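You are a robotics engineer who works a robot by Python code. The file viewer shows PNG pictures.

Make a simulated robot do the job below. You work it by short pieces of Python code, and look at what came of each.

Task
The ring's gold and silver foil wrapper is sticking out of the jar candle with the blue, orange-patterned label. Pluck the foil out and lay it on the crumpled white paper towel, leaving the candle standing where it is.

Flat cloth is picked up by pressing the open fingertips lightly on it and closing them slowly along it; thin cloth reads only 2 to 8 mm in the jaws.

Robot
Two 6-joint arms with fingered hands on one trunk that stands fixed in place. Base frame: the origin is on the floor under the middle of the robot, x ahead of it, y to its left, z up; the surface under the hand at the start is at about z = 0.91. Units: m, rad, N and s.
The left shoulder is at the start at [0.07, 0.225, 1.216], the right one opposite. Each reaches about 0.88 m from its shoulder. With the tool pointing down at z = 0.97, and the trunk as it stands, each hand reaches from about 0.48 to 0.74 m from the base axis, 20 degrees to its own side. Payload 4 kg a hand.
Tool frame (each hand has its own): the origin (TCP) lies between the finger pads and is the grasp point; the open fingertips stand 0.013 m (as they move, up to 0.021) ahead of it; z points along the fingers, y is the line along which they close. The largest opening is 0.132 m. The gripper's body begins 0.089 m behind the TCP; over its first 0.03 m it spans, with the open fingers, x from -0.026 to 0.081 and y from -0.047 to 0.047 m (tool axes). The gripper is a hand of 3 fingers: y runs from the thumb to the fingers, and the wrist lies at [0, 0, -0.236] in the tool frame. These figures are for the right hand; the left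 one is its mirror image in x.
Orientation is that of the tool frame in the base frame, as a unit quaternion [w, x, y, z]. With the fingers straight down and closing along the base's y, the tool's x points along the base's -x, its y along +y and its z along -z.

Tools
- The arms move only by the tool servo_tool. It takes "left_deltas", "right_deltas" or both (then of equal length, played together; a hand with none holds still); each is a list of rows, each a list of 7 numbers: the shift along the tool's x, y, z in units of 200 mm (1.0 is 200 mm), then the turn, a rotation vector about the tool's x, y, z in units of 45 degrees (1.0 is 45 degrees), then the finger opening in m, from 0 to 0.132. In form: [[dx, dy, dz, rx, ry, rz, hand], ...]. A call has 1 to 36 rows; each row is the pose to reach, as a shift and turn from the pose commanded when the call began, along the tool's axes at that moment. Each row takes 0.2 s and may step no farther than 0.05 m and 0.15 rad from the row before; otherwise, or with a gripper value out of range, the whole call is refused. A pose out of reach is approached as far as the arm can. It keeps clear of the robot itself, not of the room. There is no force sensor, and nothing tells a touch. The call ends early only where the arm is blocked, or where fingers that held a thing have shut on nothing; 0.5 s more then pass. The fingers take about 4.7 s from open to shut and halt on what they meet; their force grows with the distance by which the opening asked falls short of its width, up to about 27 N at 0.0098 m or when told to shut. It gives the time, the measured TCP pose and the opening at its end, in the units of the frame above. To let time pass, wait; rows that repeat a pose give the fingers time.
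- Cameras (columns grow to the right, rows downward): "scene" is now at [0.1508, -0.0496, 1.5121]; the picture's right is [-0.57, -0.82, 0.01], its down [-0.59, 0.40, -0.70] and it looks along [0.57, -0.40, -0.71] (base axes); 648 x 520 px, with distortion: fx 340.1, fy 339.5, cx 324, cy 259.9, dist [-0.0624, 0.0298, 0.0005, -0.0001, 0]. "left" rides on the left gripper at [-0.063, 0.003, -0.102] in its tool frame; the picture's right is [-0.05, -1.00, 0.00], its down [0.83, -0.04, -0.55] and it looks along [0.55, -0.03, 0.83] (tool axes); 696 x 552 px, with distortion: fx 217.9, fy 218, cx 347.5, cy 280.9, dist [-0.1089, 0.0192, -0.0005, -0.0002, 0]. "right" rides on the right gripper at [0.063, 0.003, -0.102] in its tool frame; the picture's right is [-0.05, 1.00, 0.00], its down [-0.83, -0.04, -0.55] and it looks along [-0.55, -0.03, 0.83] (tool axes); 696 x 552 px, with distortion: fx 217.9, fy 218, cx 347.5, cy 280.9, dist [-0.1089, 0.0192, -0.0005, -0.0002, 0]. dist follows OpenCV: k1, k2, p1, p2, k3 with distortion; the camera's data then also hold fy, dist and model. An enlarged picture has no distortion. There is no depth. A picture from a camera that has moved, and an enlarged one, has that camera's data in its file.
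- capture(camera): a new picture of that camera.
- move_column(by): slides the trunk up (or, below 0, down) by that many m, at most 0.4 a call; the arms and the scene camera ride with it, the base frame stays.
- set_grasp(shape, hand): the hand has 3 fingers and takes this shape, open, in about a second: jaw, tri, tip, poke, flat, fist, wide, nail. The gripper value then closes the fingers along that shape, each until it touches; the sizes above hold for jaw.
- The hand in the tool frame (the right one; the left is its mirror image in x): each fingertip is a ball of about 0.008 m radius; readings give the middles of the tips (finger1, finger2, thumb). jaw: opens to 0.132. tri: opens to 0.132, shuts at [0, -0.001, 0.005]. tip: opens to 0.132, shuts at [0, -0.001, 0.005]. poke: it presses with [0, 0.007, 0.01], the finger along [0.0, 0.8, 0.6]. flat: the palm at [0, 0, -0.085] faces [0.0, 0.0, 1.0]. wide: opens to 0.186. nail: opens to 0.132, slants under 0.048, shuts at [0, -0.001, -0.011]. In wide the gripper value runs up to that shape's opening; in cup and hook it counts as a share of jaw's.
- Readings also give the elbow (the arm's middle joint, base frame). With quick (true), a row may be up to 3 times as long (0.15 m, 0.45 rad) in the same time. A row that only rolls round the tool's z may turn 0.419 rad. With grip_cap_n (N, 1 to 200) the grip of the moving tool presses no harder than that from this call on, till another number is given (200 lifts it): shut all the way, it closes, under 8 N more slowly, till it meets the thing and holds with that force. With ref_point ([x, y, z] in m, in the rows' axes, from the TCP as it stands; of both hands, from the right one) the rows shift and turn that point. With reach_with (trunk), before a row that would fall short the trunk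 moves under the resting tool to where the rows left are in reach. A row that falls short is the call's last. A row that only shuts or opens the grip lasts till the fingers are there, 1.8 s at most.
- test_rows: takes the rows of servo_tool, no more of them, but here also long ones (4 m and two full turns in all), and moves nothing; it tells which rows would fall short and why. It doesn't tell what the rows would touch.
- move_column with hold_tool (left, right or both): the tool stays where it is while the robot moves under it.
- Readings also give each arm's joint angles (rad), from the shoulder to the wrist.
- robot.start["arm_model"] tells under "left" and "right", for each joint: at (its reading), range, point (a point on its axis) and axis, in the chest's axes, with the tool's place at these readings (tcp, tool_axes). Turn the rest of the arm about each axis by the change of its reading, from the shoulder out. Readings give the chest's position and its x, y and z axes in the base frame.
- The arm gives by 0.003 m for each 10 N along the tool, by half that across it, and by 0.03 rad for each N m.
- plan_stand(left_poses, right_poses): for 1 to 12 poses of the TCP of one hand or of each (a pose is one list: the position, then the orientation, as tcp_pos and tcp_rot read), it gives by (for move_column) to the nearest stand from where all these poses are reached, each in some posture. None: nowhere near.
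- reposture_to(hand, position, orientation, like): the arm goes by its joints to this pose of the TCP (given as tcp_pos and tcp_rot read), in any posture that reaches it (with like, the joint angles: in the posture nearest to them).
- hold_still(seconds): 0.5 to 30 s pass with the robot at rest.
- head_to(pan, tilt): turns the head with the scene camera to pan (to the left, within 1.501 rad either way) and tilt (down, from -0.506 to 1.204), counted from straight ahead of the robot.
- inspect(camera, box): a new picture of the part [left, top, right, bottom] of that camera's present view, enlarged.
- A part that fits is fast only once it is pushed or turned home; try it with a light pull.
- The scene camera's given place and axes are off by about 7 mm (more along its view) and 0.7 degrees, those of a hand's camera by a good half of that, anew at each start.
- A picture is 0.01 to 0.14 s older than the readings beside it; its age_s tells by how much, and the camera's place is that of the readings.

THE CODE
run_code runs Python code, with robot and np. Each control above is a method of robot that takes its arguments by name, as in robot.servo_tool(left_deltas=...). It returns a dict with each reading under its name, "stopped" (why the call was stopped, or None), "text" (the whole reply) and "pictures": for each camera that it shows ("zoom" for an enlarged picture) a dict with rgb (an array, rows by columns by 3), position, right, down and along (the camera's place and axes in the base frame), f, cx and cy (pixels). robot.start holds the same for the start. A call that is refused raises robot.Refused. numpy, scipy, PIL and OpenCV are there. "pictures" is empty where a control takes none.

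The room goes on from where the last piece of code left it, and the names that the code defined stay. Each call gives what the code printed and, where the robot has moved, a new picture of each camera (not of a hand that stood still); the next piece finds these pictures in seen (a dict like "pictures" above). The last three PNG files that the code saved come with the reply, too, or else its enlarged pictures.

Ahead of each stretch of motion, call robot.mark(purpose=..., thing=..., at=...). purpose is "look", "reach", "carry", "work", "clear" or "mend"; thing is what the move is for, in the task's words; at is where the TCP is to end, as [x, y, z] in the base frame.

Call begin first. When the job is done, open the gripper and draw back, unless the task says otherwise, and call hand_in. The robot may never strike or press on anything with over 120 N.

Request:
begin()

```text
The code runs in /workdir/runs/start0.
time: 0.0
left_tcp_pos: [0.5466, 0.2253, 1.1277]
left_tcp_rot: [-0.002, 0.001, 1.0, 0.0]
left_opening: 0.1318
left_shape: jaw
left_fingertips: [[-0.0117, 0.0748, 0.0046], [0.0111, 0.0745, 0.0047], [0.0001, -0.0752, 0.0039]]
left_joint angles: [2.726, 0.0, 0.0, 1.651, 0.0, -1.056, 1.571]
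left_elbow: [0.224, 0.227, 1.4998]
right_tcp_pos: [0.6581, -0.2255, 0.9398]
right_tcp_rot: [-0.001, 0.0, 1.0, 0.0]
right_opening: 0.132
right_shape: jaw
right_fingertips: [[0.0123, 0.0738, 0.0055], [-0.012, 0.0743, 0.0044], [-0.0007, -0.0749, 0.0044]]
right_joint angles: [2.1, 0.0, 0.0, 1.168, 0.0, -0.916, -1.571]
right_elbow: [0.3628, -0.2221, 1.3553]
trunk travel left (down, up): [-0.749, 0.091]
chest position: [0.0223, -0.0012, 1.2161]
chest axes: [[0.9998, 0.0, -0.0193], [0.0, 1.0, 0.0], [0.0193, 0.0, 0.9998]]
head pan, tilt: [-0.604, 0.78]
at 0 s; pictures: scene, right, left
```

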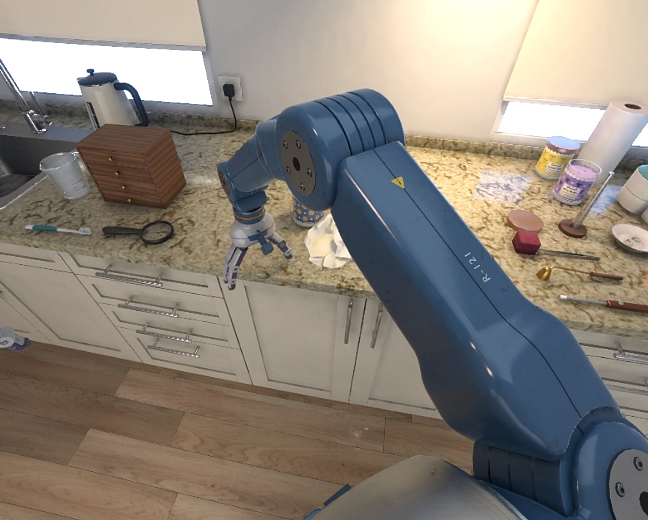

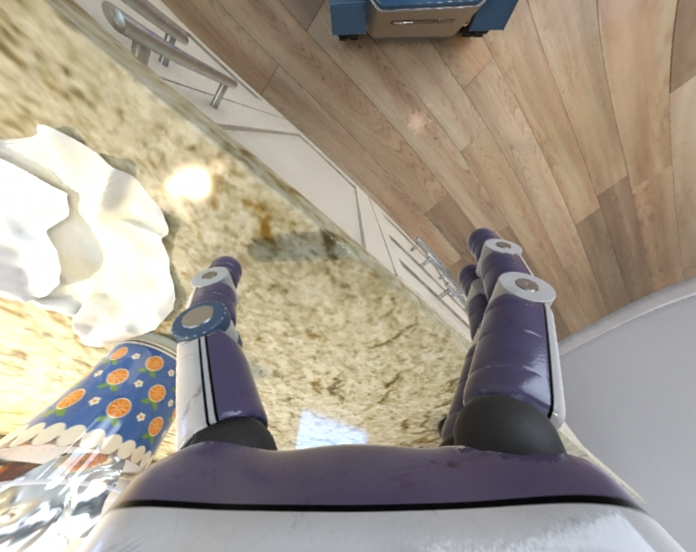

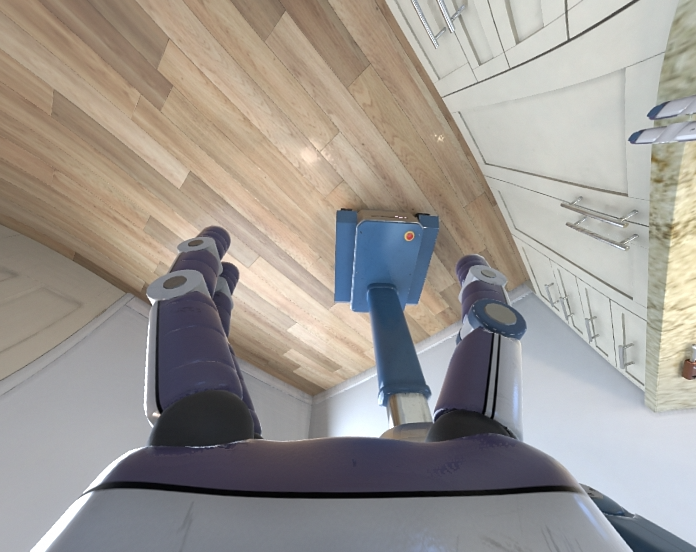

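```python
import numpy as np
from PIL import Image
s=robot.start
print(s.keys())
for k,p in s['pictures'].items():
    print(k,{a:b for a,b in p.items() if a!='rgb'})
print(s['arm_model'])
z=robot.inspect(camera='scene',box=[250,170,380,290])
z2=robot.inspect(camera='right',box=[0,300,260,552])
```

```text
dict_keys(['stopped', 'text', 'time', 'left_tcp_pos', 'left_tcp_rot', 'left_opening', 'left_shape', 'left_fingertips', 'left_joint angles', 'left_elbow', 'right_tcp_pos', 'right_tcp_rot', 'right_opening', 'right_shape', 'right_fingertips', 'right_joint angles', 'right_elbow', 'trunk travel left (down, up)', 'chest position', 'chest axes', 'head pan, tilt', 'pictures', 'arm_model'])
scene {'position': array([ 0.1508, -0.0496,  1.5121]), 'right': array([-0.5684, -0.8227,  0.011 ]), 'down': array([-0.5925,  0.4001, -0.6992]), 'along': array([ 0.5708, -0.4039, -0.7148]), 'f': 340.1, 'cx': 324.0, 'cy': 259.9, 'fy': 339.5, 'dist': array([-0.0624,  0.0298,  0.0005, -0.0001,  0.    ]), 'model': 'radial', 'age_s': 0.108}
right {'position': array([ 0.5942, -0.2232,  1.0415]), 'right': array([5.230e-02, 9.986e-01, 5.000e-04]), 'down': array([ 0.8323, -0.0438,  0.5526]), 'along': array([ 0.5518, -0.0285, -0.8334]), 'f': 217.9, 'cx': 347.5, 'cy': 280.9, 'fy': 218.0, 'dist': array([-0.1089,  0.0192, -0.0005, -0.0002,  0.    ]), 'model': 'radial', 'age_s': 0.09}
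left {'position': array([0.6108, 0.2276, 1.2302]), 'right': array([ 5.130e-02, -9.987e-01, -6.000e-04]), 'down': array([-0.8302, -0.0429,  0.5557]), 'along': array([-0.555 , -0.028 , -0.8314]), 'f': 217.9, 'cx': 347.5, 'cy': 280.9, 'fy': 218.0, 'dist': array([-0.1089,  0.0192, -0.0005, -0.0002,  0.    ]), 'model': 'radial', 'age_s': 0.083}
{'left': {'at': [2.72603, 0.0, 0.0, 1.65178, 0.0, -1.05627, 1.5708], 'range': [[-1.15192, 2.96706], [-0.40143, 2.56563], [0.0, 0.0], [0.03491, 2.51327], [-2.86234, 2.86234], [-2.00713, 2.00713], [-3.00197, 3.00197]], 'point': [[0.0466, 0.155, 0.0013], [0.0466, 0.225, 0.0013], [0.0839, 0.225, 0.0906], [0.1988, 0.225, 0.2873], [0.3028, 0.225, 0.2673], [0.4945, 0.225, 0.1681], [0.4965, 0.225, 0.1131]], 'axis': [[0.0, -1.0, 0.0], [-0.9225, 0.0, 0.3861], [0.0, 0.0, 0.0], [0.0, 1.0, 0.0], [-0.8882, 0.0, 0.4595], [0.0, -1.0, 0.0], [-0.0371, 0.0, 0.9993]], 'slides': [False, False, False, False, False, False, False], 'tcp': [0.5033, 0.225, -0.0681], 'tool_axes': [[-0.9993, 0.0, -0.0371], [0.0, 1.0, 0.0], [0.0371, 0.0, -0.9993]]}, 'right': {'at': [2.09981, 0.0, 0.0, 1.1671, 0.0, -0.91543, -1.5708], 'range': [[-1.15192, 2.96706], [-0.40143, 2.56563], [0.0, 0.0], [0.03491, 2.51327], [-2.86234, 2.86234], [-2.00713, 2.00713], [-3.00197, 3.00197]], 'point': [[0.0466, -0.155, 0.0013], [0.0466, -0.225, 0.0013], [0.1292, -0.225, 0.0518], [0.3375, -0.225, 0.1438], [0.4376, -0.225, 0.1093], [0.6134, -0.225, -0.0159], [0.6154, -0.225, -0.0709]], 'axis': [[0.0, -1.0, 0.0], [0.5211, 0.0, -0.8535], [0.0, 0.0, 0.0], [0.0, 1.0, 0.0], [0.8145, 0.0, -0.5802], [0.0, -1.0, 0.0], [0.0363, 0.0, -0.9993]], 'slides': [False, False, False, False, False, False, False], 'tcp': [0.622, -0.225, -0.2521], 'tool_axes': [[-0.9993, 0.0001, -0.0363], [0.0001, 1.0, 0.0], [0.0363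, 0.0, -0.9993]]}}
at 0 s; pictures: 002_zoom.png, 003_zoom.png
```

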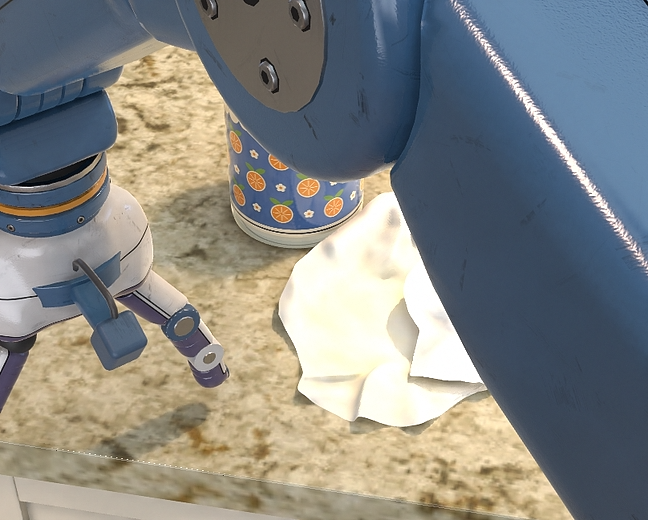

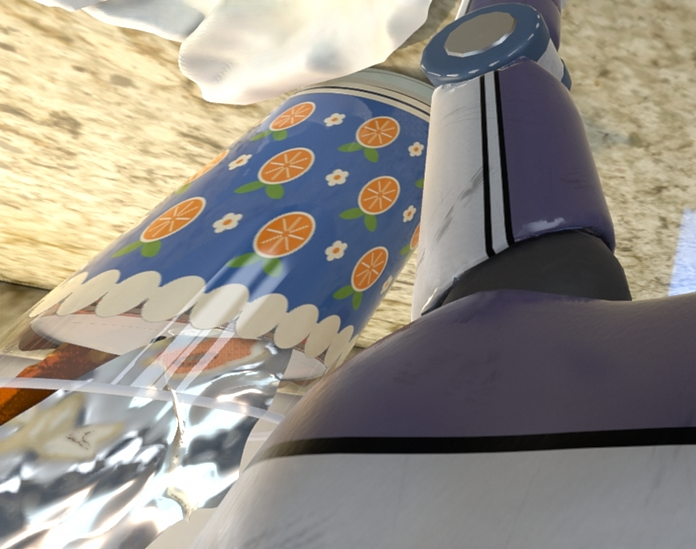

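```python
import cv2
from scipy.spatial.transform import Rotation as R
def ray(p,u,v):
    K=np.array([[p['f'],0,p['cx']],[0,p.get('fy',p['f']),p['cy']],[0,0,1.]])
    d=p.get('dist',None)
    if d is None: d=np.zeros(5)
    x=cv2.undistortPointsIter(np.array([[[u,v]]],float),K,np.array(d,float),None,None,(3,100,1e-9))[0,0]
    r=x[0]*np.array(p['right'])+x[1]*np.array(p['down'])+np.array(p['along'])
    return np.array(p['position']),r/np.linalg.norm(r)
def onz(p,u,v,z):
    o,r=ray(p,u,v); return o+r*(z-o[2])/r[2]
def proj(p,P):
    P=np.atleast_2d(np.array(P,float))-np.array(p['position'])
    c=np.stack([P@np.array(p['right']),P@np.array(p['down']),P@np.array(p['along'])],1)
    K=np.array([[p['f'],0,p['cx']],[0,p.get('fy',p['f']),p['cy']],[0,0,1.]])
    d=p.get('dist',None)
    if d is None: d=np.zeros(5)
    return cv2.projectPoints(c,np.zeros(3),np.zeros(3),K,np.array(d,float))[0][:,0]
def tri(rays):
    A=np.zeros((3,3));b=np.zeros(3)
    for o,r in rays:
        M=np.eye(3)-np.outer(r,r);A+=M;b+=M@o
    P=np.linalg.solve(A,b)
    return P,[np.linalg.norm(np.cross(P-o,r)) for o,r in rays]
zs=z['pictures']['zoom']; zr=z2['pictures']['zoom']
print({a:b for a,b in zs.items() if a!='rgb'})
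print({a:b for a,b in zr.items() if a!='rgb'})
for uv in [(231,210),(240,230),(265,244),(297,249),(362,205)]:
    print(uv,onz(zs,*uv,0.91))
print('towel')
for uv in [(385,193),(280,305),(298,392),(350,420),(410,427),(485,388)]:
    print(uv,onz(zs,*uv,0.915))
print('r')
for uv in [(310,85),(370,68),(430,82)]:
    print(uv,onz(zr,*uv,0.91))
r0=s['pictures']['right']
for uv in [(40,126),(130,175),(170,240),(175,300),(90,345),(0,300),(0,140)]:
    print(uv,onz(r0,*uv,0.915))
Image.fromarray(s['pictures']['scene']['rgb']).resize((1296,1040),Image.LANCZOS).save('sc.png')
```

```text
{'position': array([ 0.1508, -0.0496,  1.5121]), 'right': array([-0.5684, -0.8227,  0.011 ]), 'down': array([-0.5925,  0.4001, -0.6992]), 'along': array([ 0.5708, -0.4039, -0.7148]), 'f': 1460.5, 'cx': 363.0, 'cy': 389.7, 'age_s': 0.108}
{'position': array([ 0.5942, -0.2232,  1.0415]), 'right': array([5.230e-02, 9.986e-01, 5.000e-04]), 'down': array([ 0.8323, -0.0438,  0.5526]), 'along': array([ 0.5518, -0.0285, -0.8334]), 'f': 398.6, 'cx': 770.2, 'cy': -35.8, 'age_s': 0.09}
(231, 210) [ 0.81533975 -0.4117338   0.91      ]
(240, 230) [ 0.7945161  -0.40596283  0.91      ]
(265, 244) [ 0.77365619 -0.41192223  0.91      ]
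(297, 249) [ 0.75812915 -0.42619601  0.91      ]
(362, 205) [ 0.77186952 -0.48593621  0.91      ]
towel
(385, 193) [ 0.76865744 -0.50207161  0.915     ]
(280, 305) [ 0.71479918 -0.38611618  0.915     ]
(298, 392) [ 0.64685933 -0.35520134  0.915     ]
(350, 420) [ 0.61214389 -0.36744851  0.915     ]
(410, 427) [ 0.58896219 -0.39218451  0.915     ]
(485, 388) [ 0.58958898 -0.44574922  0.915     ]
r
(310, 85) [ 0.74092131 -0.45891113  0.91      ]
(370, 68) [ 0.73066115 -0.42188249  0.91      ]
(430, 82) [ 0.74190355 -0.39847792  0.91      ]
(40, 126) [ 0.57211517 -0.38385147  0.915     ]
(130, 175) [ 0.59766741 -0.34993782  0.915     ]
(170, 240) [ 0.63929741 -0.34350714  0.915     ]
(175, 300) [ 0.68904284 -0.36591453  0.915     ]
(90, 345) [ 0.74455816 -0.50143167  0.915     ]
(0, 300) [ 0.68237423 -0.53206706  0.915     ]
(0, 140) [ 0.57782129 -0.40900718  0.915     ]
at 0 s; pictures: sc.png
```

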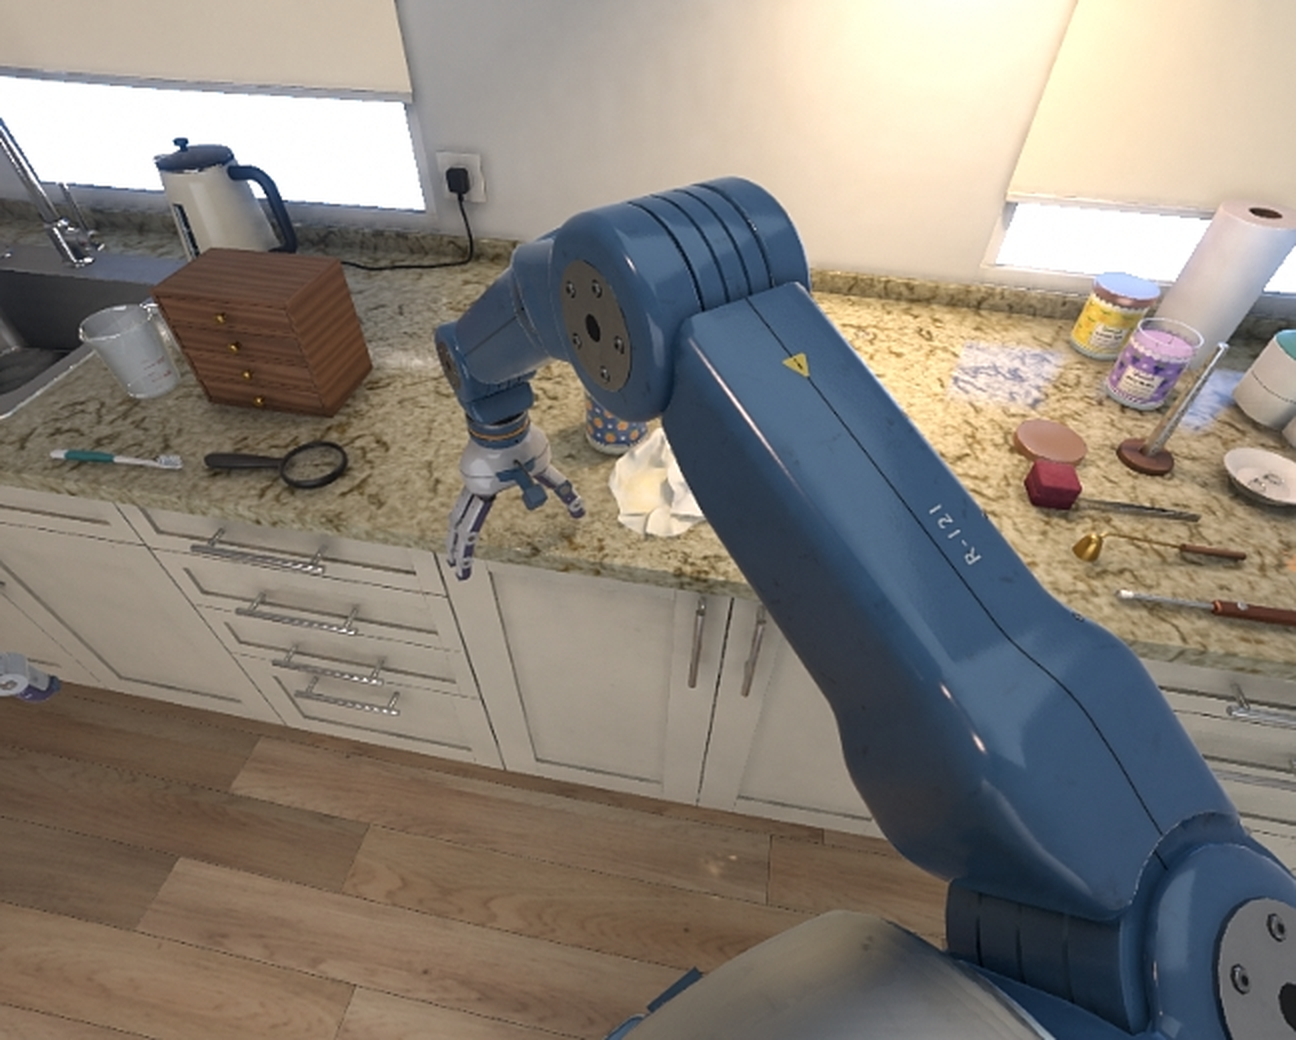

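```python
from scipy.optimize import least_squares
AM=s['arm_model']['right']
def q2R(q): return R.from_quat([q[1],q[2],q[3],q[0]])
def R2q(r):
    q=r.as_quat(); return [q[3],q[0],q[1],q[2]]
def fk(q,st,AM=AM):
    pts=[np.array(p,float) for p in AM['point']]+[np.array(AM['tcp'],float)]
    axs=[np.array(a,float) for a in AM['axis']]
    T=np.array(AM['tool_axes'],float).T
    for i in range(7):
        n=np.linalg.norm(axs[i])
        if n<1e-6: continue
        r=R.from_rotvec(axs[i]/n*(q[i]-AM['at'][i]))
        for j in range(i+1,8): pts[j]=pts[i]+r.apply(pts[j]-pts[i])
        for j in range(i+1,7): axs[j]=r.apply(axs[j])
        T=r.as_matrix()@T
    C=np.array(st['chest axes']).T; c=np.array(st['chest position'])
    return [c+C@p for p in pts],C@T
pts,T=fk(s['right_joint angles'],s); print(np.round(pts,3),np.round(T,3))
def ik(P,Rm,st,q0):
    idx=[0,1,3,4,5,6]
    lo=np.array([AM['range'][i][0] for i in idx]);hi=np.array([AM['range'][i][1] for i in idx])
    def f(x):
        q=np.zeros(7);q[idx]=x
        pts,T=fk(q,st)
        return np.r_[pts[-1]-P,0.2*R.from_matrix(T@Rm.as_matrix().T).as_rotvec()]
    r=least_squares(f,np.array(q0)[idx],bounds=(lo,hi))
    q=np.zeros(7);q[idx]=r.x
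    return q,np.linalg.norm(r.fun)
R0=R.from_matrix(np.diag([-1.,1,-1]))
def ori(az,tilt,roll=0):
    return R.from_euler('z',az,degrees=True)*R.from_euler('y',-tilt,degrees=True)*R0*R.from_euler('z',roll,degrees=True)
cam=np.array(s['pictures']['scene']['position'])
def segd(a,b,c,d):
    t=np.linspace(0,1,60)[:,None]
    A=a+(b-a)*t;B=c+(d-c)*t
    return np.min(np.linalg.norm(A[:,None]-B[None],axis=2))
for P,o in [([0.78,-0.44,1.04],(-20,35)),([0.78,-0.44,1.04],(-20,45)),([0.78,-0.44,1.12],(-20,40)),([0.68,-0.33,1.14],(-35,25)),([0.68,-0.30,1.15],(-40,20)),([0.70,-0.38,1.16],(-25,30)),([0.68,-0.38,1.16],(-25,30)),([0.66,-0.30,1.17],(-40,20)),([0.66,-0.42,1.15],(-15,30))]:
    q,e=ik(np.array(P),ori(*o),s,s['right_joint angles'])
    pts,T=fk(q,s)
    tg=np.array([0.78,-0.44,1.04])
    print(P,o,np.round(q,2),round(e,4),'elbow',np.round(pts[3],2),'wrist',np.round(pts[5],2),'clear',[round(segd(cam,tg,pts[i],pts[j]),3) for i,j in [(1,3),(3,4),(4,5),(5,7)]])
z3=robot.inspect(camera='right',box=[0,400,170,552])
Image.fromarray(z3['pictures']['zoom']['rgb'][::-1,::-1]).save('a.png')
```

```text
[[ 0.069 -0.156  1.217]
 [ 0.069 -0.226  1.217]
 [ 0.152 -0.226  1.265]
 [ 0.362 -0.226  1.353]
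 [ 0.462 -0.226  1.317]
 [ 0.635 -0.226  1.188]
 [ 0.636 -0.226  1.133]
 [ 0.639 -0.226  0.952]] [[-1.    -0.     0.016]
 [-0.     1.     0.   ]
 [-0.016 -0.    -1.   ]]
[0.78, -0.44, 1.04] (-20, 35) [ 2.04  0.31  0.    0.85 -0.29 -0.57 -1.35] 0.0 elbow [ 0.36 -0.32  1.33] wrist [ 0.65 -0.39  1.23] clear [np.float64(0.126), np.float64(0.112), np.float64(0.095), np.float64(0.0)]
[0.78, -0.44, 1.04] (-20, 45) [ 2.13  0.32  0.    1.11 -0.71 -0.26 -0.94] 0.0 elbow [ 0.34 -0.33  1.35] wrist [ 0.62 -0.38  1.21] clear [np.float64(0.139), np.float64(0.119), np.float64(0.063), np.float64(0.0)]
[0.78, -0.44, 1.12] (-20, 40) [ 2.21  0.31  0.    0.95 -0.39 -0.56 -1.28] 0.0 elbow [ 0.33 -0.32  1.38] wrist [ 0.64 -0.39  1.3 ] clear [np.float64(0.143), np.float64(0.14), np.float64(0.136), np.float64(0.067)]
[0.68, -0.33, 1.14] (-35, 25) [ 2.46  0.11  0.    1.28 -0.41 -0.83 -0.82] 0.0 elbow [ 0.29 -0.26  1.45] wrist [ 0.6  -0.27  1.35] clear [np.float64(0.119), np.float64(0.12), np.float64(0.12), np.float64(0.042)]
[0.68, -0.3, 1.15] (-40, 20) [ 2.41  0.05  0.    1.14 -0.29 -1.01 -0.78] 0.0 elbow [ 0.31 -0.24  1.44] wrist [ 0.62 -0.25  1.37] clear [np.float64(0.097), np.float64(0.1), np.float64(0.113), np.float64(0.067)]
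[0.7, -0.38, 1.16] (-25, 30) [ 2.48  0.23  0.    1.25 -0.46 -0.74 -1.06] 0.0 elbow [ 0.29 -0.3   1.45] wrist [ 0.59 -0.33  1.36] clear [np.float64(0.152), np.float64(0.156), np.float64(0.149), np.float64(0.048)]
[0.68, -0.38, 1.16] (-25, 30) [ 2.55  0.25  0.    1.36 -0.51 -0.71 -1.02] 0.0 elbow [ 0.27 -0.31  1.46] wrist [ 0.57 -0.33  1.36] clear [np.float64(0.164), np.float64(0.166), np.float64(0.147), np.float64(0.039)]
[0.66, -0.3, 1.17] (-40, 20) [ 2.5   0.05  0.    1.23 -0.3  -1.01 -0.78] 0.0 elbow [ 0.29 -0.24  1.46] wrist [ 0.6  -0.25  1.39] clear [np.float64(0.109), np.float64(0.113), np.float64(0.124), np.float64(0.058)]
[0.66, -0.42, 1.15] (-15, 30) [ 2.61  0.42  0.    1.43 -0.56 -0.66 -1.27] 0.0 elbow [ 0.24 -0.36  1.45] wrist [ 0.55 -0.39  1.35] clear [np.float64(0.208), np.float64(0.213), np.float64(0.165), np.float64(0.057)]
at 0 s; pictures: a.png
```

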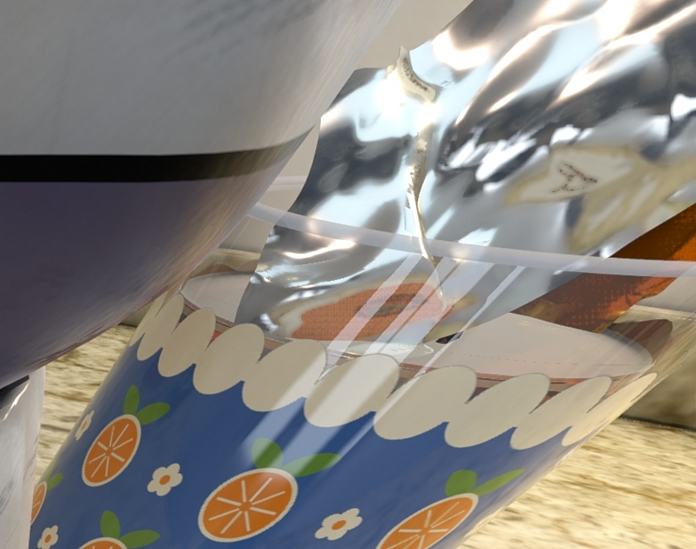

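```python
p3=z3['pictures']['zoom']; H,W=p3['rgb'].shape[:2]
def atdist(p,u,v,d):
    o,r=ray(p,u,v); return o+r*d/np.linalg.norm(r[:2])
for n,(u,v),d in [('rim',(450,248),0.245),('foil left top',(350,70),0.285),('foil left low',(240,300),0.285),('foil top',(475,0),0.285),('foil corner',(695,0),0.285),('foil right',(695,205),0.285),('foil right low',(480,325),0.285),('waxL',(180,290),0.285),('waxR',(652,360),0.285)]:
    print(n,atdist(p3,W-1-u,H-1-v,d).round(3))
cur=dict(P=np.array(s['right_tcp_pos']),R=q2R(s['right_tcp_rot']))
def rows_from(poses,P0,Rr0):
    out=[]
    for P,Rm,g in poses:
        d=Rr0.inv().apply(np.array(P)-P0)/0.2
        rv=(Rr0.inv()*Rm).as_rotvec()/np.radians(45)
        out.append([*map(float,d),*map(float,rv),float(g)])
    return out
for P,o in [([0.68,-0.34,1.16],(-35,25)),([0.78,-0.44,1.06],(-20,35)),([0.78,-0.44,1.16],(-20,35)),([0.78,-0.44,1.16],(-20,25)),([0.78,-0.44,1.16],(-20,15))]:
    print(P,o,robot.test_rows(right_deltas=rows_from([(P,ori(*o),0.1)],cur['P'],cur['R']))['text'])
```

```text
rim [ 0.753 -0.41   1.014]
foil left top [ 0.805 -0.415  1.031]
foil left low [ 0.799 -0.421  0.998]
foil top [ 0.797 -0.423  1.039]
foil corner [ 0.776 -0.442  1.039]
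foil right [ 0.758 -0.456  1.018]
foil right low [ 0.768 -0.449  1.   ]
waxL [ 0.808 -0.412  0.998]
waxR [ 0.746 -0.464  1.   ]
[0.68, -0.34, 1.16] (-35, 25) every row is in reach
right fingertips at the last pose, as now bent (base frame): [[0.714, -0.274, 1.151], [0.731, -0.286, 1.161], [0.637, -0.402, 1.156]]
[0.78, -0.44, 1.06] (-20, 35) every row is in reach
right fingertips at the last pose, as now bent (base frame): [[0.798, -0.368, 1.05], [0.816, -0.374, 1.064], [0.755, -0.511, 1.057]]
[0.78, -0.44, 1.16] (-20, 35) every row is in reach
right fingertips at the last pose, as now bent (base frame): [[0.797, -0.368, 1.15], [0.815, -0.374, 1.164], [0.755, -0.511, 1.157]]
[0.78, -0.44, 1.16] (-20, 25) right hand would fall short: row 1 (row 1: the arm is stretched; short by 0.043 m and 0.07 rad; no clear posture reaches the last pose from here; it does with the tool turned by [0.192, -0.471, 0.157] rad about the base axes; with reach_with the robot looks for a place from which the rows are in reach)
right fingertips at the last pose, as now bent (base frame): [[0.795, -0.367, 1.151], [0.816, -0.374, 1.161], [0.754, -0.511, 1.157]]
[0.78, -0.44, 1.16] (-20, 15) right hand would fall short: row 1 (row 1: the arm is stretched; short by 0.123 m and 0.157 rad; no clear posture reaches the last pose from here; it does with the tool turned by [-0.175, -0.489, 0.0] rad about the base axes; with reach_with the robot looks for a place from which the rows are in reach)
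right fingertips at the last pose, as now bent (base frame): [[0.794, -0.366, 1.153], [0.816, -0.374, 1.159], [0.754, -0.51, 1.157]]
at 0 s; pictures: scene
```

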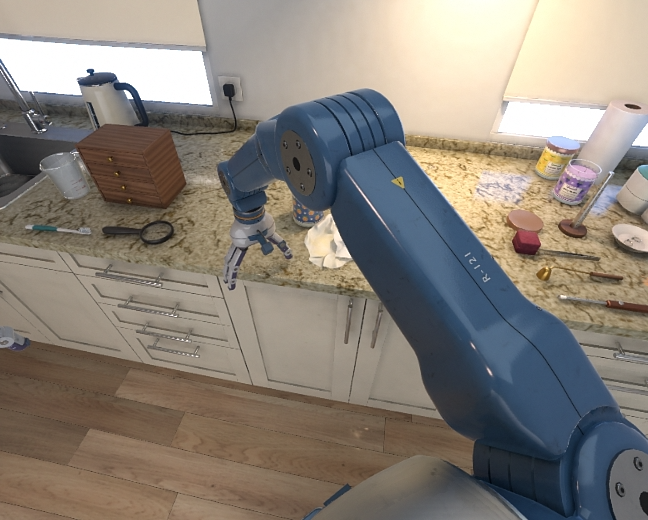

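```python
sc=s['pictures']['scene']
print('foil',proj(sc,[[0.785,-0.44,1.0],[0.785,-0.44,1.08]]).round(0))
for P,o in [([0.71,-0.35,1.17],(-30,24)),([0.70,-0.34,1.17],(-30,22)),([0.71,-0.36,1.18],(-28,25)),([0.72,-0.37,1.17],(-28,25))]:
    Rm=ori(*o);P=np.array(P)
    parts=P+Rm.apply([[0,-0.075,0.004],[0,0.074,0.005],[0.075,0,-0.1],[0,0,-0.085]])
    c=P+Rm.apply([0.063,0.003,-0.102])
    hp=dict(r0,position=c,right=Rm.apply([-0.05,1,0]),down=Rm.apply([-0.83,-0.04,-0.55]),along=Rm.apply([-0.55,-0.03,0.83]))
    print(P,o,proj(sc,parts).round(0).tolist(),proj(hp,[[0.785,-0.44,1.0],[0.785,-0.44,1.08]]).round(0).tolist())
    print(robot.test_rows(right_deltas=rows_from([(P,Rm,0.1)],cur['P'],cur['R']))['text'][:120])
```

```text
foil [[307. 193.]
 [306. 166.]]
[ 0.71 -0.35  1.17] (-30, 24) [[324.0, 155.0], [251.0, 158.0], [285.0, 154.0], [285.0, 126.0]] [[320.0, 220.0], [317.0, 265.0]]
every row is in reach
right fingertips at the last pose, as now bent (base frame): [[0.737, -0.281, 1.161], [0.756, -0.2
[ 0.7  -0.34  1.17] (-30, 22) [[323.0, 159.0], [249.0, 162.0], [283.0, 156.0], [282.0, 128.0]] [[319.0, 232.0], [316.0, 276.0]]
every row is in reach
right fingertips at the last pose, as now bent (base frame): [[0.727, -0.271, 1.161], [0.746, -0.2
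[ 0.71 -0.36  1.18] (-28, 25) [[328.0, 149.0], [255.0, 153.0], [292.0, 149.0], [290.0, 120.0]] [[323.0, 209.0], [320.0, 253.0]]
every row is in reach
right fingertips at the last pose, as now bent (base frame): [[0.735, -0.29, 1.171], [0.754, -0.3,
[ 0.72 -0.37  1.17] (-28, 25) [[329.0, 150.0], [257.0, 154.0], [295.0, 150.0], [292.0, 122.0]] [[324.0, 206.0], [322.0, 252.0]]
every row is in reach
right fingertips at the last pose, as now bent (base frame): [[0.745, -0.3, 1.161], [0.764, -0.31,
at 0 s; pictures: scene
```

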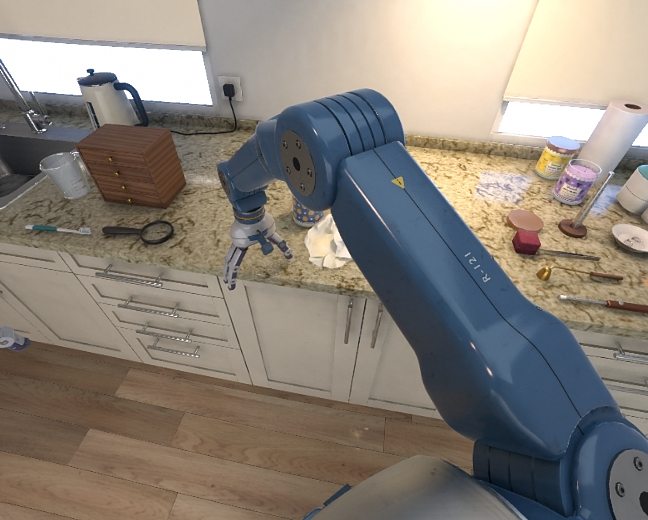

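```python
from math import comb
cur['g']=0.132
def bez(ctrl,t):
    n=len(ctrl)-1
    return sum(comb(n,i)*(1-t)**(n-i)*t**i*np.array(c,float) for i,c in enumerate(ctrl))
def path(ctrl,R1,g1,n,ease=True):
    P0,Ra,g0=cur['P'],cur['R'],cur['g']
    rv=(Ra.inv()*R1).as_rotvec()
    out=[]
    for i in range(1,n+1):
        t=i/n
        if ease: t=0.35*t+0.65*(3*t*t-2*t**3)
        out.append((bez([P0]+ctrl,t),Ra*R.from_rotvec(rv*t),g0+(g1-g0)*t))
    return out
def go(poses,**kw):
    r=robot.servo_tool(right_deltas=rows_from(poses,cur['P'],cur['R']),**kw)
    cur['P'],cur['R'],cur['g']=np.array(poses[-1][0]),poses[-1][1],poses[-1][2]
    print({k:v for k,v in r.items() if k.startswith('right') or k in('stopped','time','chest position')})
    return r
P1=[0.72,-0.37,1.17]
robot.mark(purpose='reach',thing='foil wrapper',at=P1)
r=go(path([[0.66,-0.24,1.15],P1],ori(-28,25),0.11,12))
```

```text
{'stopped': None, 'time': 3.5, 'right_tcp_pos': [0.7175, -0.3685, 1.1685], 'right_tcp_rot': [0.212, 0.235, 0.947, -0.052], 'right_opening': 0.1073, 'right_shape': 'jaw', 'right_fingertips': [[0.0119, 0.063, 0.0041], [-0.0128, 0.0632, 0.005], [0.0002, -0.064, 0.0042]], 'right_joint angles': [2.473, 0.204, 0.0, 1.148, -0.377, -0.902, -1.072], 'right_elbow': [0.2921, -0.2895, 1.4446], "right joints allow a turn about the tool's z of": [4.014, -1.92], 'chest position': [0.0224, -0.0012, 1.2161]}
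at 4 s; pictures: scene, right
```

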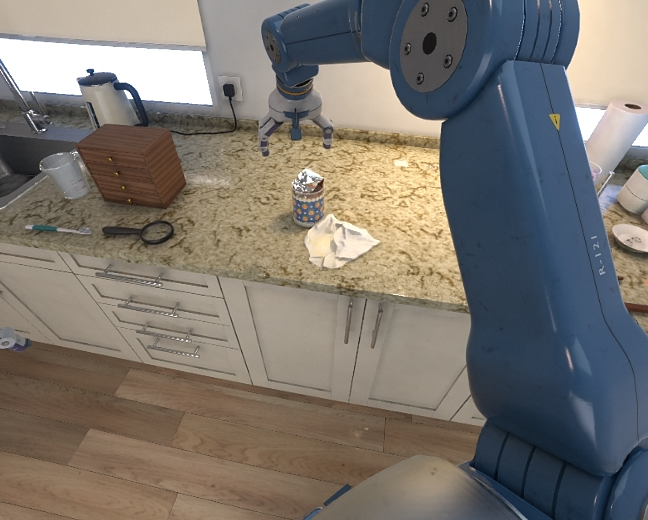

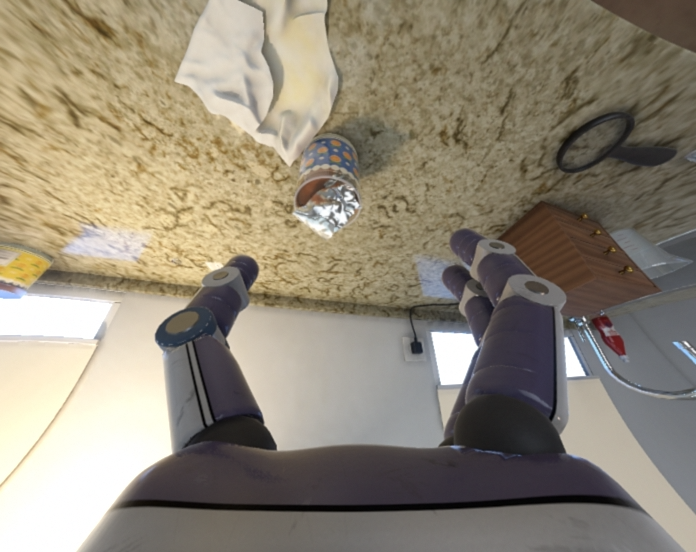

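```python
A=robot.inspect(camera='scene',box=[272,160,346,232])['pictures']['zoom']
B=robot.inspect(camera='right',box=[270,130,386,245])['pictures']['zoom']
C=robot.inspect(camera='scene',box=[280,160,400,280])['pictures']['zoom']
def sv(p,n,flip=False,k=1):
    a=p['rgb'][::-1,::-1] if flip else p['rgb']
    im=Image.fromarray(a); im.resize((im.width*k,im.height*k),Image.LANCZOS).save(n)
sv(A,'A.png',k=2);sv(B,'B.png',True,k=2);sv(C,'C.png',k=2)
```

```text
at 4 s; pictures: A.png, B.png, C.png
```

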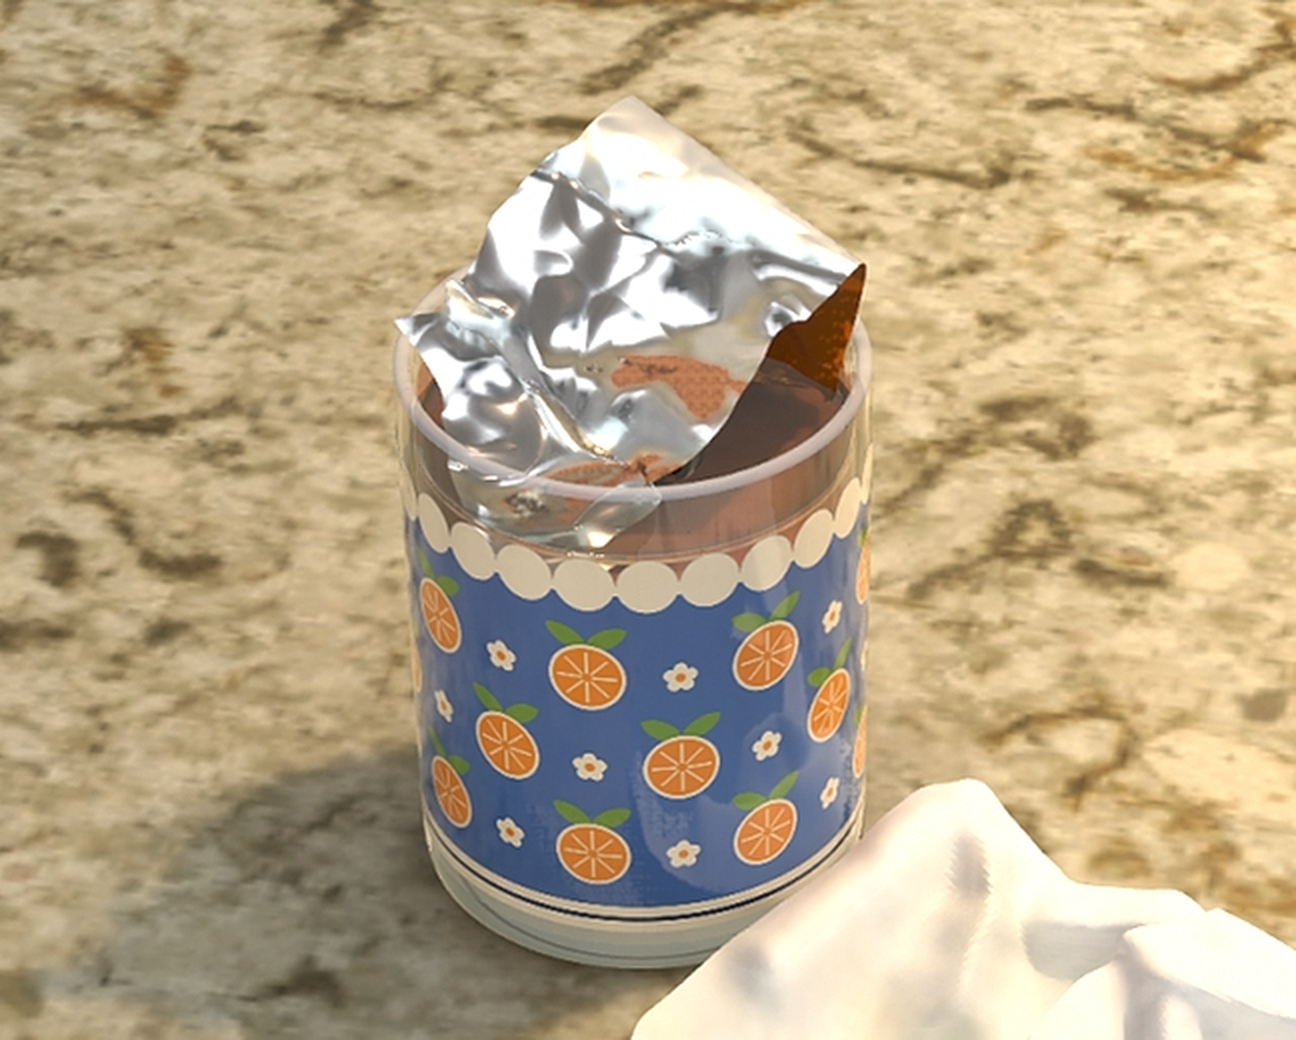

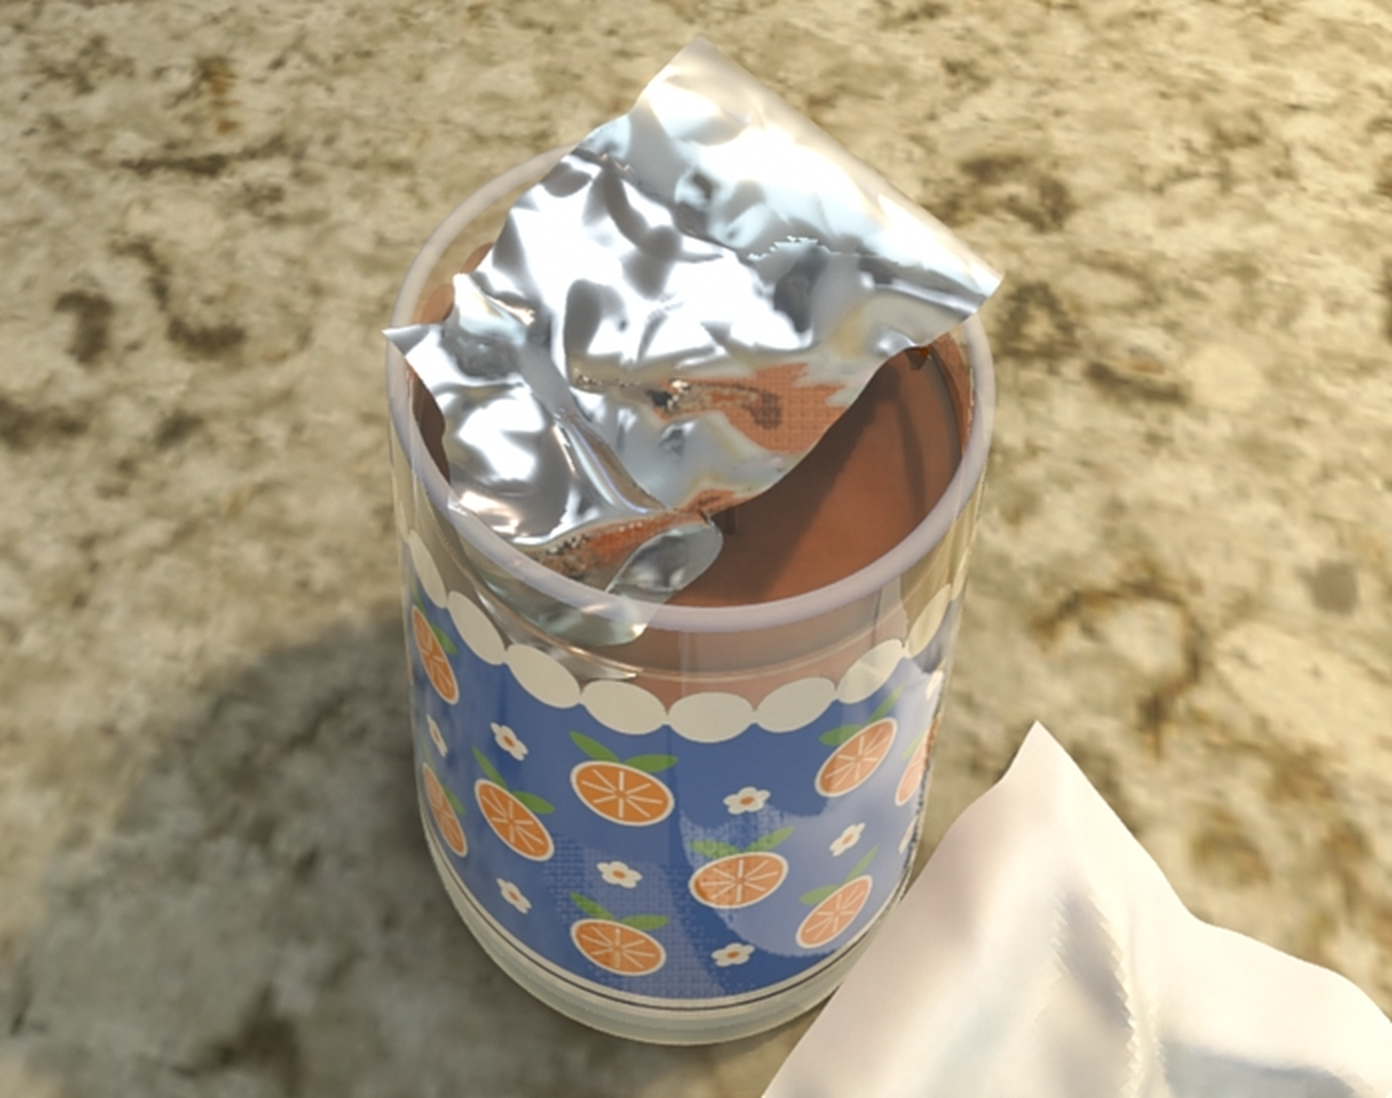

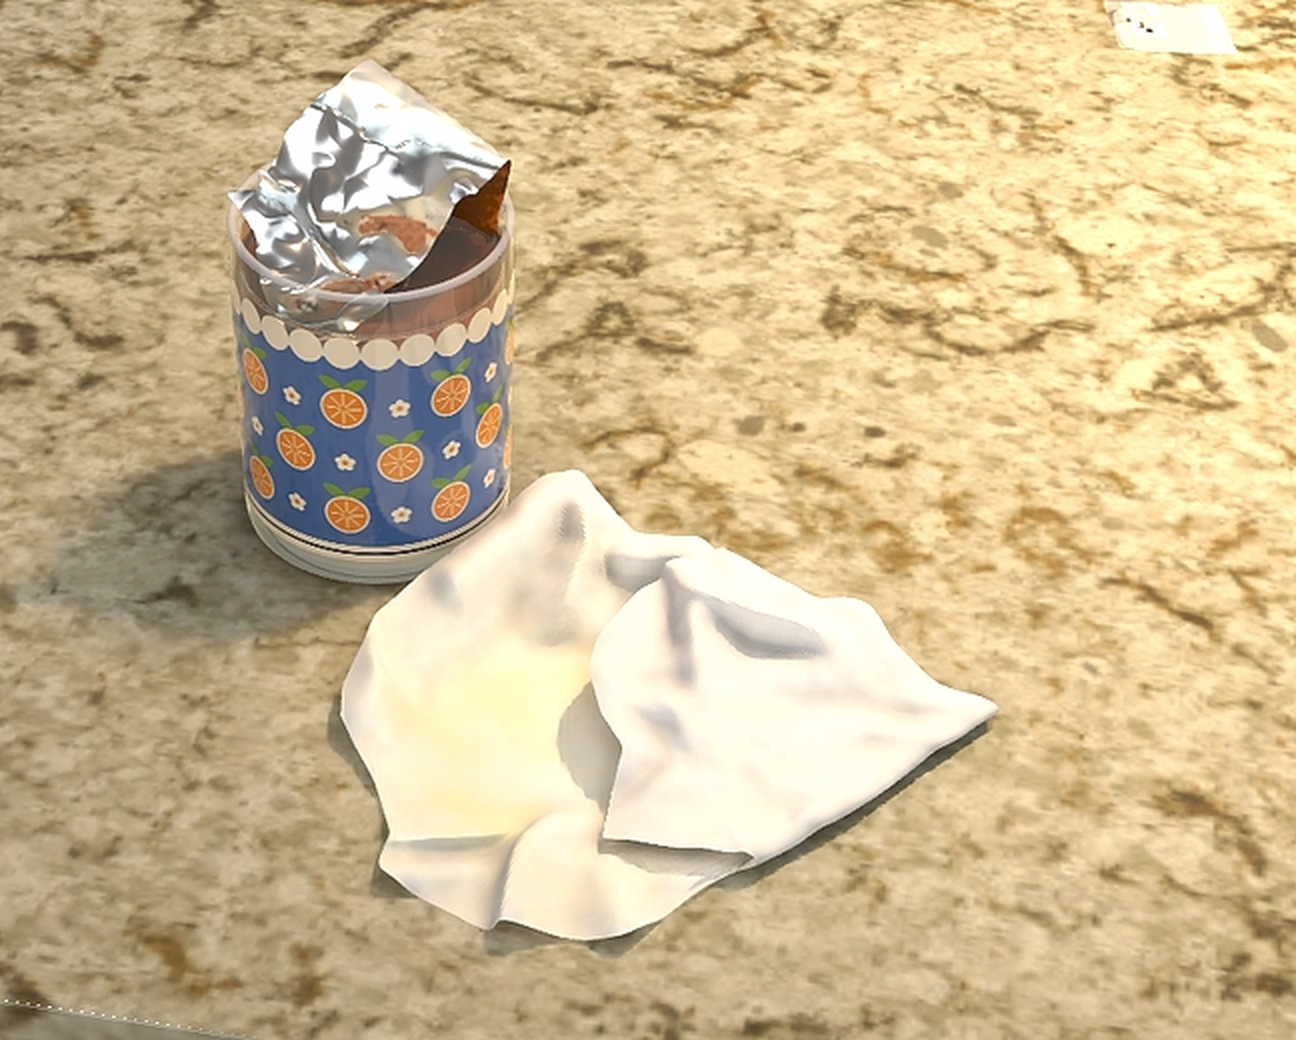

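```python
def fl(p,u,v,k=1):
    H,W=p['rgb'].shape[:2]; return (p,W-1-((u+.5)/k-.5),H-1-((v+.5)/k-.5))
def nf(p,u,v,k=1): return (p,(u+.5)/k-.5,(v+.5)/k-.5)
r1=seen['right']
F={
'o1':[nf(A,588,677,2),fl(B,622,793,2),fl(p3,250,503)],
'o0':[nf(A,440,615,2),fl(B,435,655,2),fl(p3,110,450)],
'o2':[nf(A,766,654,2),fl(B,857,757,2),nf(zr,173,219)],
'f1':[nf(A,680,677,2),fl(B,746,800,2),fl(p3,338,530)],
'f0':[nf(A,500,655,2),fl(B,510,741,2),fl(p3,165,480)],
'm1':[nf(A,682,766,2),fl(B,738,880,2),nf(zr,286,166)],
'm0':[nf(A,507,745,2),fl(B,514,818,2),nf(zr,379,195)],
'b0':[nf(A,593,853,2),fl(B,618,947,2),nf(zr,378,132)],
'b1':[nf(A,765,832,2),fl(B,833,912,2),nf(zr,292,116)],
'corner':[nf(A,396,321,2),fl(B,384,331,2),fl(p3,350,70)],
'bump':[nf(A,452,281,2),fl(B,460,275,2),fl(p3,403,47)],
'ridgeL':[nf(A,632,96,2),fl(B,699,38,2)],
'ridgeR':[nf(A,864,263,2),fl(B,1003,277,2)],
'farlow':[nf(A,835,395,2),fl(B,921,370,2)],
'nearlow':[nf(A,606,545,2),fl(B,640,640,2)],
'notch':[nf(A,645,470,2),fl(B,706,514,2)],
'edgeL':[nf(A,532,173,2),fl(B,570,151,2)],
'tw1':[nf(C,997,708,2),nf(r1,176,81)],
}
for k,v in F.items():
    P,e=tri([ray(*x) for x in v]); 
    t=''
    if len(v)==3:
        P2,e2=tri([ray(*x) for x in v[1:]]); t=(P2.round(4),np.round(e2,4))
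    print(k,P.round(4),np.round(e,4),t)
```

```text
o1 [ 0.7457 -0.4046  0.9828] [0.0111 0.0065 0.0065] (array([ 0.7433, -0.4007,  0.978 ]), array([0.0024, 0.0024]))
o0 [ 0.7763 -0.3927  0.9822] [0.0113 0.0066 0.0064] (array([ 0.7737, -0.3889,  0.9774]), array([0.002, 0.002]))
o2 [ 0.7338 -0.4346  0.9821] [0.0117 0.007  0.0066] (array([ 0.7312, -0.4302,  0.9773]), array([0.0024, 0.0024]))
f1 [ 0.7369 -0.4186  0.9816] [0.0118 0.0068 0.0072] (array([ 0.7344, -0.4148,  0.9763]), array([0.0028, 0.0028]))
f0 [ 0.7599 -0.3955  0.9823] [0.0113 0.0064 0.0067] (array([ 0.7575, -0.3918,  0.9772]), array([0.0023, 0.0023]))
m1 [ 0.7364 -0.4176  0.963 ] [0.0116 0.0064 0.007 ] (array([ 0.7344, -0.4139,  0.9576]), array([0.0024, 0.0024]))
m0 [ 0.7596 -0.3954  0.9628] [0.0112 0.006  0.007 ] (array([ 0.7579, -0.3922,  0.9573]), array([0.0023, 0.0023]))
b0 [ 0.745  -0.4035  0.9438] [0.0115 0.0056 0.0075] (array([ 0.7439, -0.4007,  0.9375]), array([0.0024, 0.0024]))
b1 [ 0.7329 -0.433   0.9433] [0.0117 0.0062 0.0074] (array([ 0.7313, -0.4298,  0.9375]), array([0.0027, 0.0027]))
corner [ 0.7877 -0.3953  1.0369] [0.0106 0.0078 0.0059] (array([ 0.7833, -0.3909,  1.0329]), array([0.0035, 0.0035]))
bump [ 0.7908 -0.4076  1.0386] [0.0111 0.0081 0.0047] (array([ 0.786 , -0.4022,  1.0348]), array([0.0021, 0.0021]))
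ridgeL [ 0.7448 -0.4137  1.1052] [0.0058 0.0058] 
ridgeR [ 0.7298 -0.4475  1.068 ] [0.0078 0.0078] 
farlow [ 0.7429 -0.4508  1.035 ] [0.0074 0.0074] 
nearlow [ 0.7298 -0.3972  1.0355] [0.0053 0.0053] 
notch [ 0.7356 -0.4094  1.0421] [0.0049 0.0049] 
edgeL [ 0.7403 -0.3937  1.1019] [0.004 0.004] 
tw1 [ 0.5881 -0.5244  0.9284] [0.0095 0.0095]
at 4 s; pictures: none, as the robot has not moved
```

```python
st1=r
D=robot.inspect(camera='scene',box=[250,100,345,170])['pictures']['zoom']
E=robot.inspect(camera='right',box=[200,200,510,330])['pictures']['zoom']
G=robot.inspect(camera='scene',box=[200,150,440,310])['pictures']['zoom']
Hh=robot.inspect(camera='right',box=[150,0,520,290])['pictures']['zoom']
sv(D,'D.png',k=2);sv(E,'E.png',k=2)
def ortho(p,x0=0.45,x1=1.05,y0=-0.75,y1=-0.15,zz=0.91,res=0.001):
    xs=np.arange(x1,x0,-res);ys=np.arange(y1,y0,-res)
    X,Y=np.meshgrid(xs,ys,indexing='ij')
    P=np.stack([X.ravel(),Y.ravel(),np.full(X.size,zz)],1)
    uv=proj(p,P).reshape(len(xs),len(ys),2).astype(np.float32)
    return cv2.remap(p['rgb'],uv[...,0],uv[...,1],cv2.INTER_CUBIC)
os_=[ortho(p) for p in (r0,Hh,G,r1)]
Image.fromarray(np.vstack([np.hstack(os_[:2]),np.hstack(os_[2:])])).save('O.png')
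```

```text
at 4 s; pictures: D.png, E.png, O.png
```

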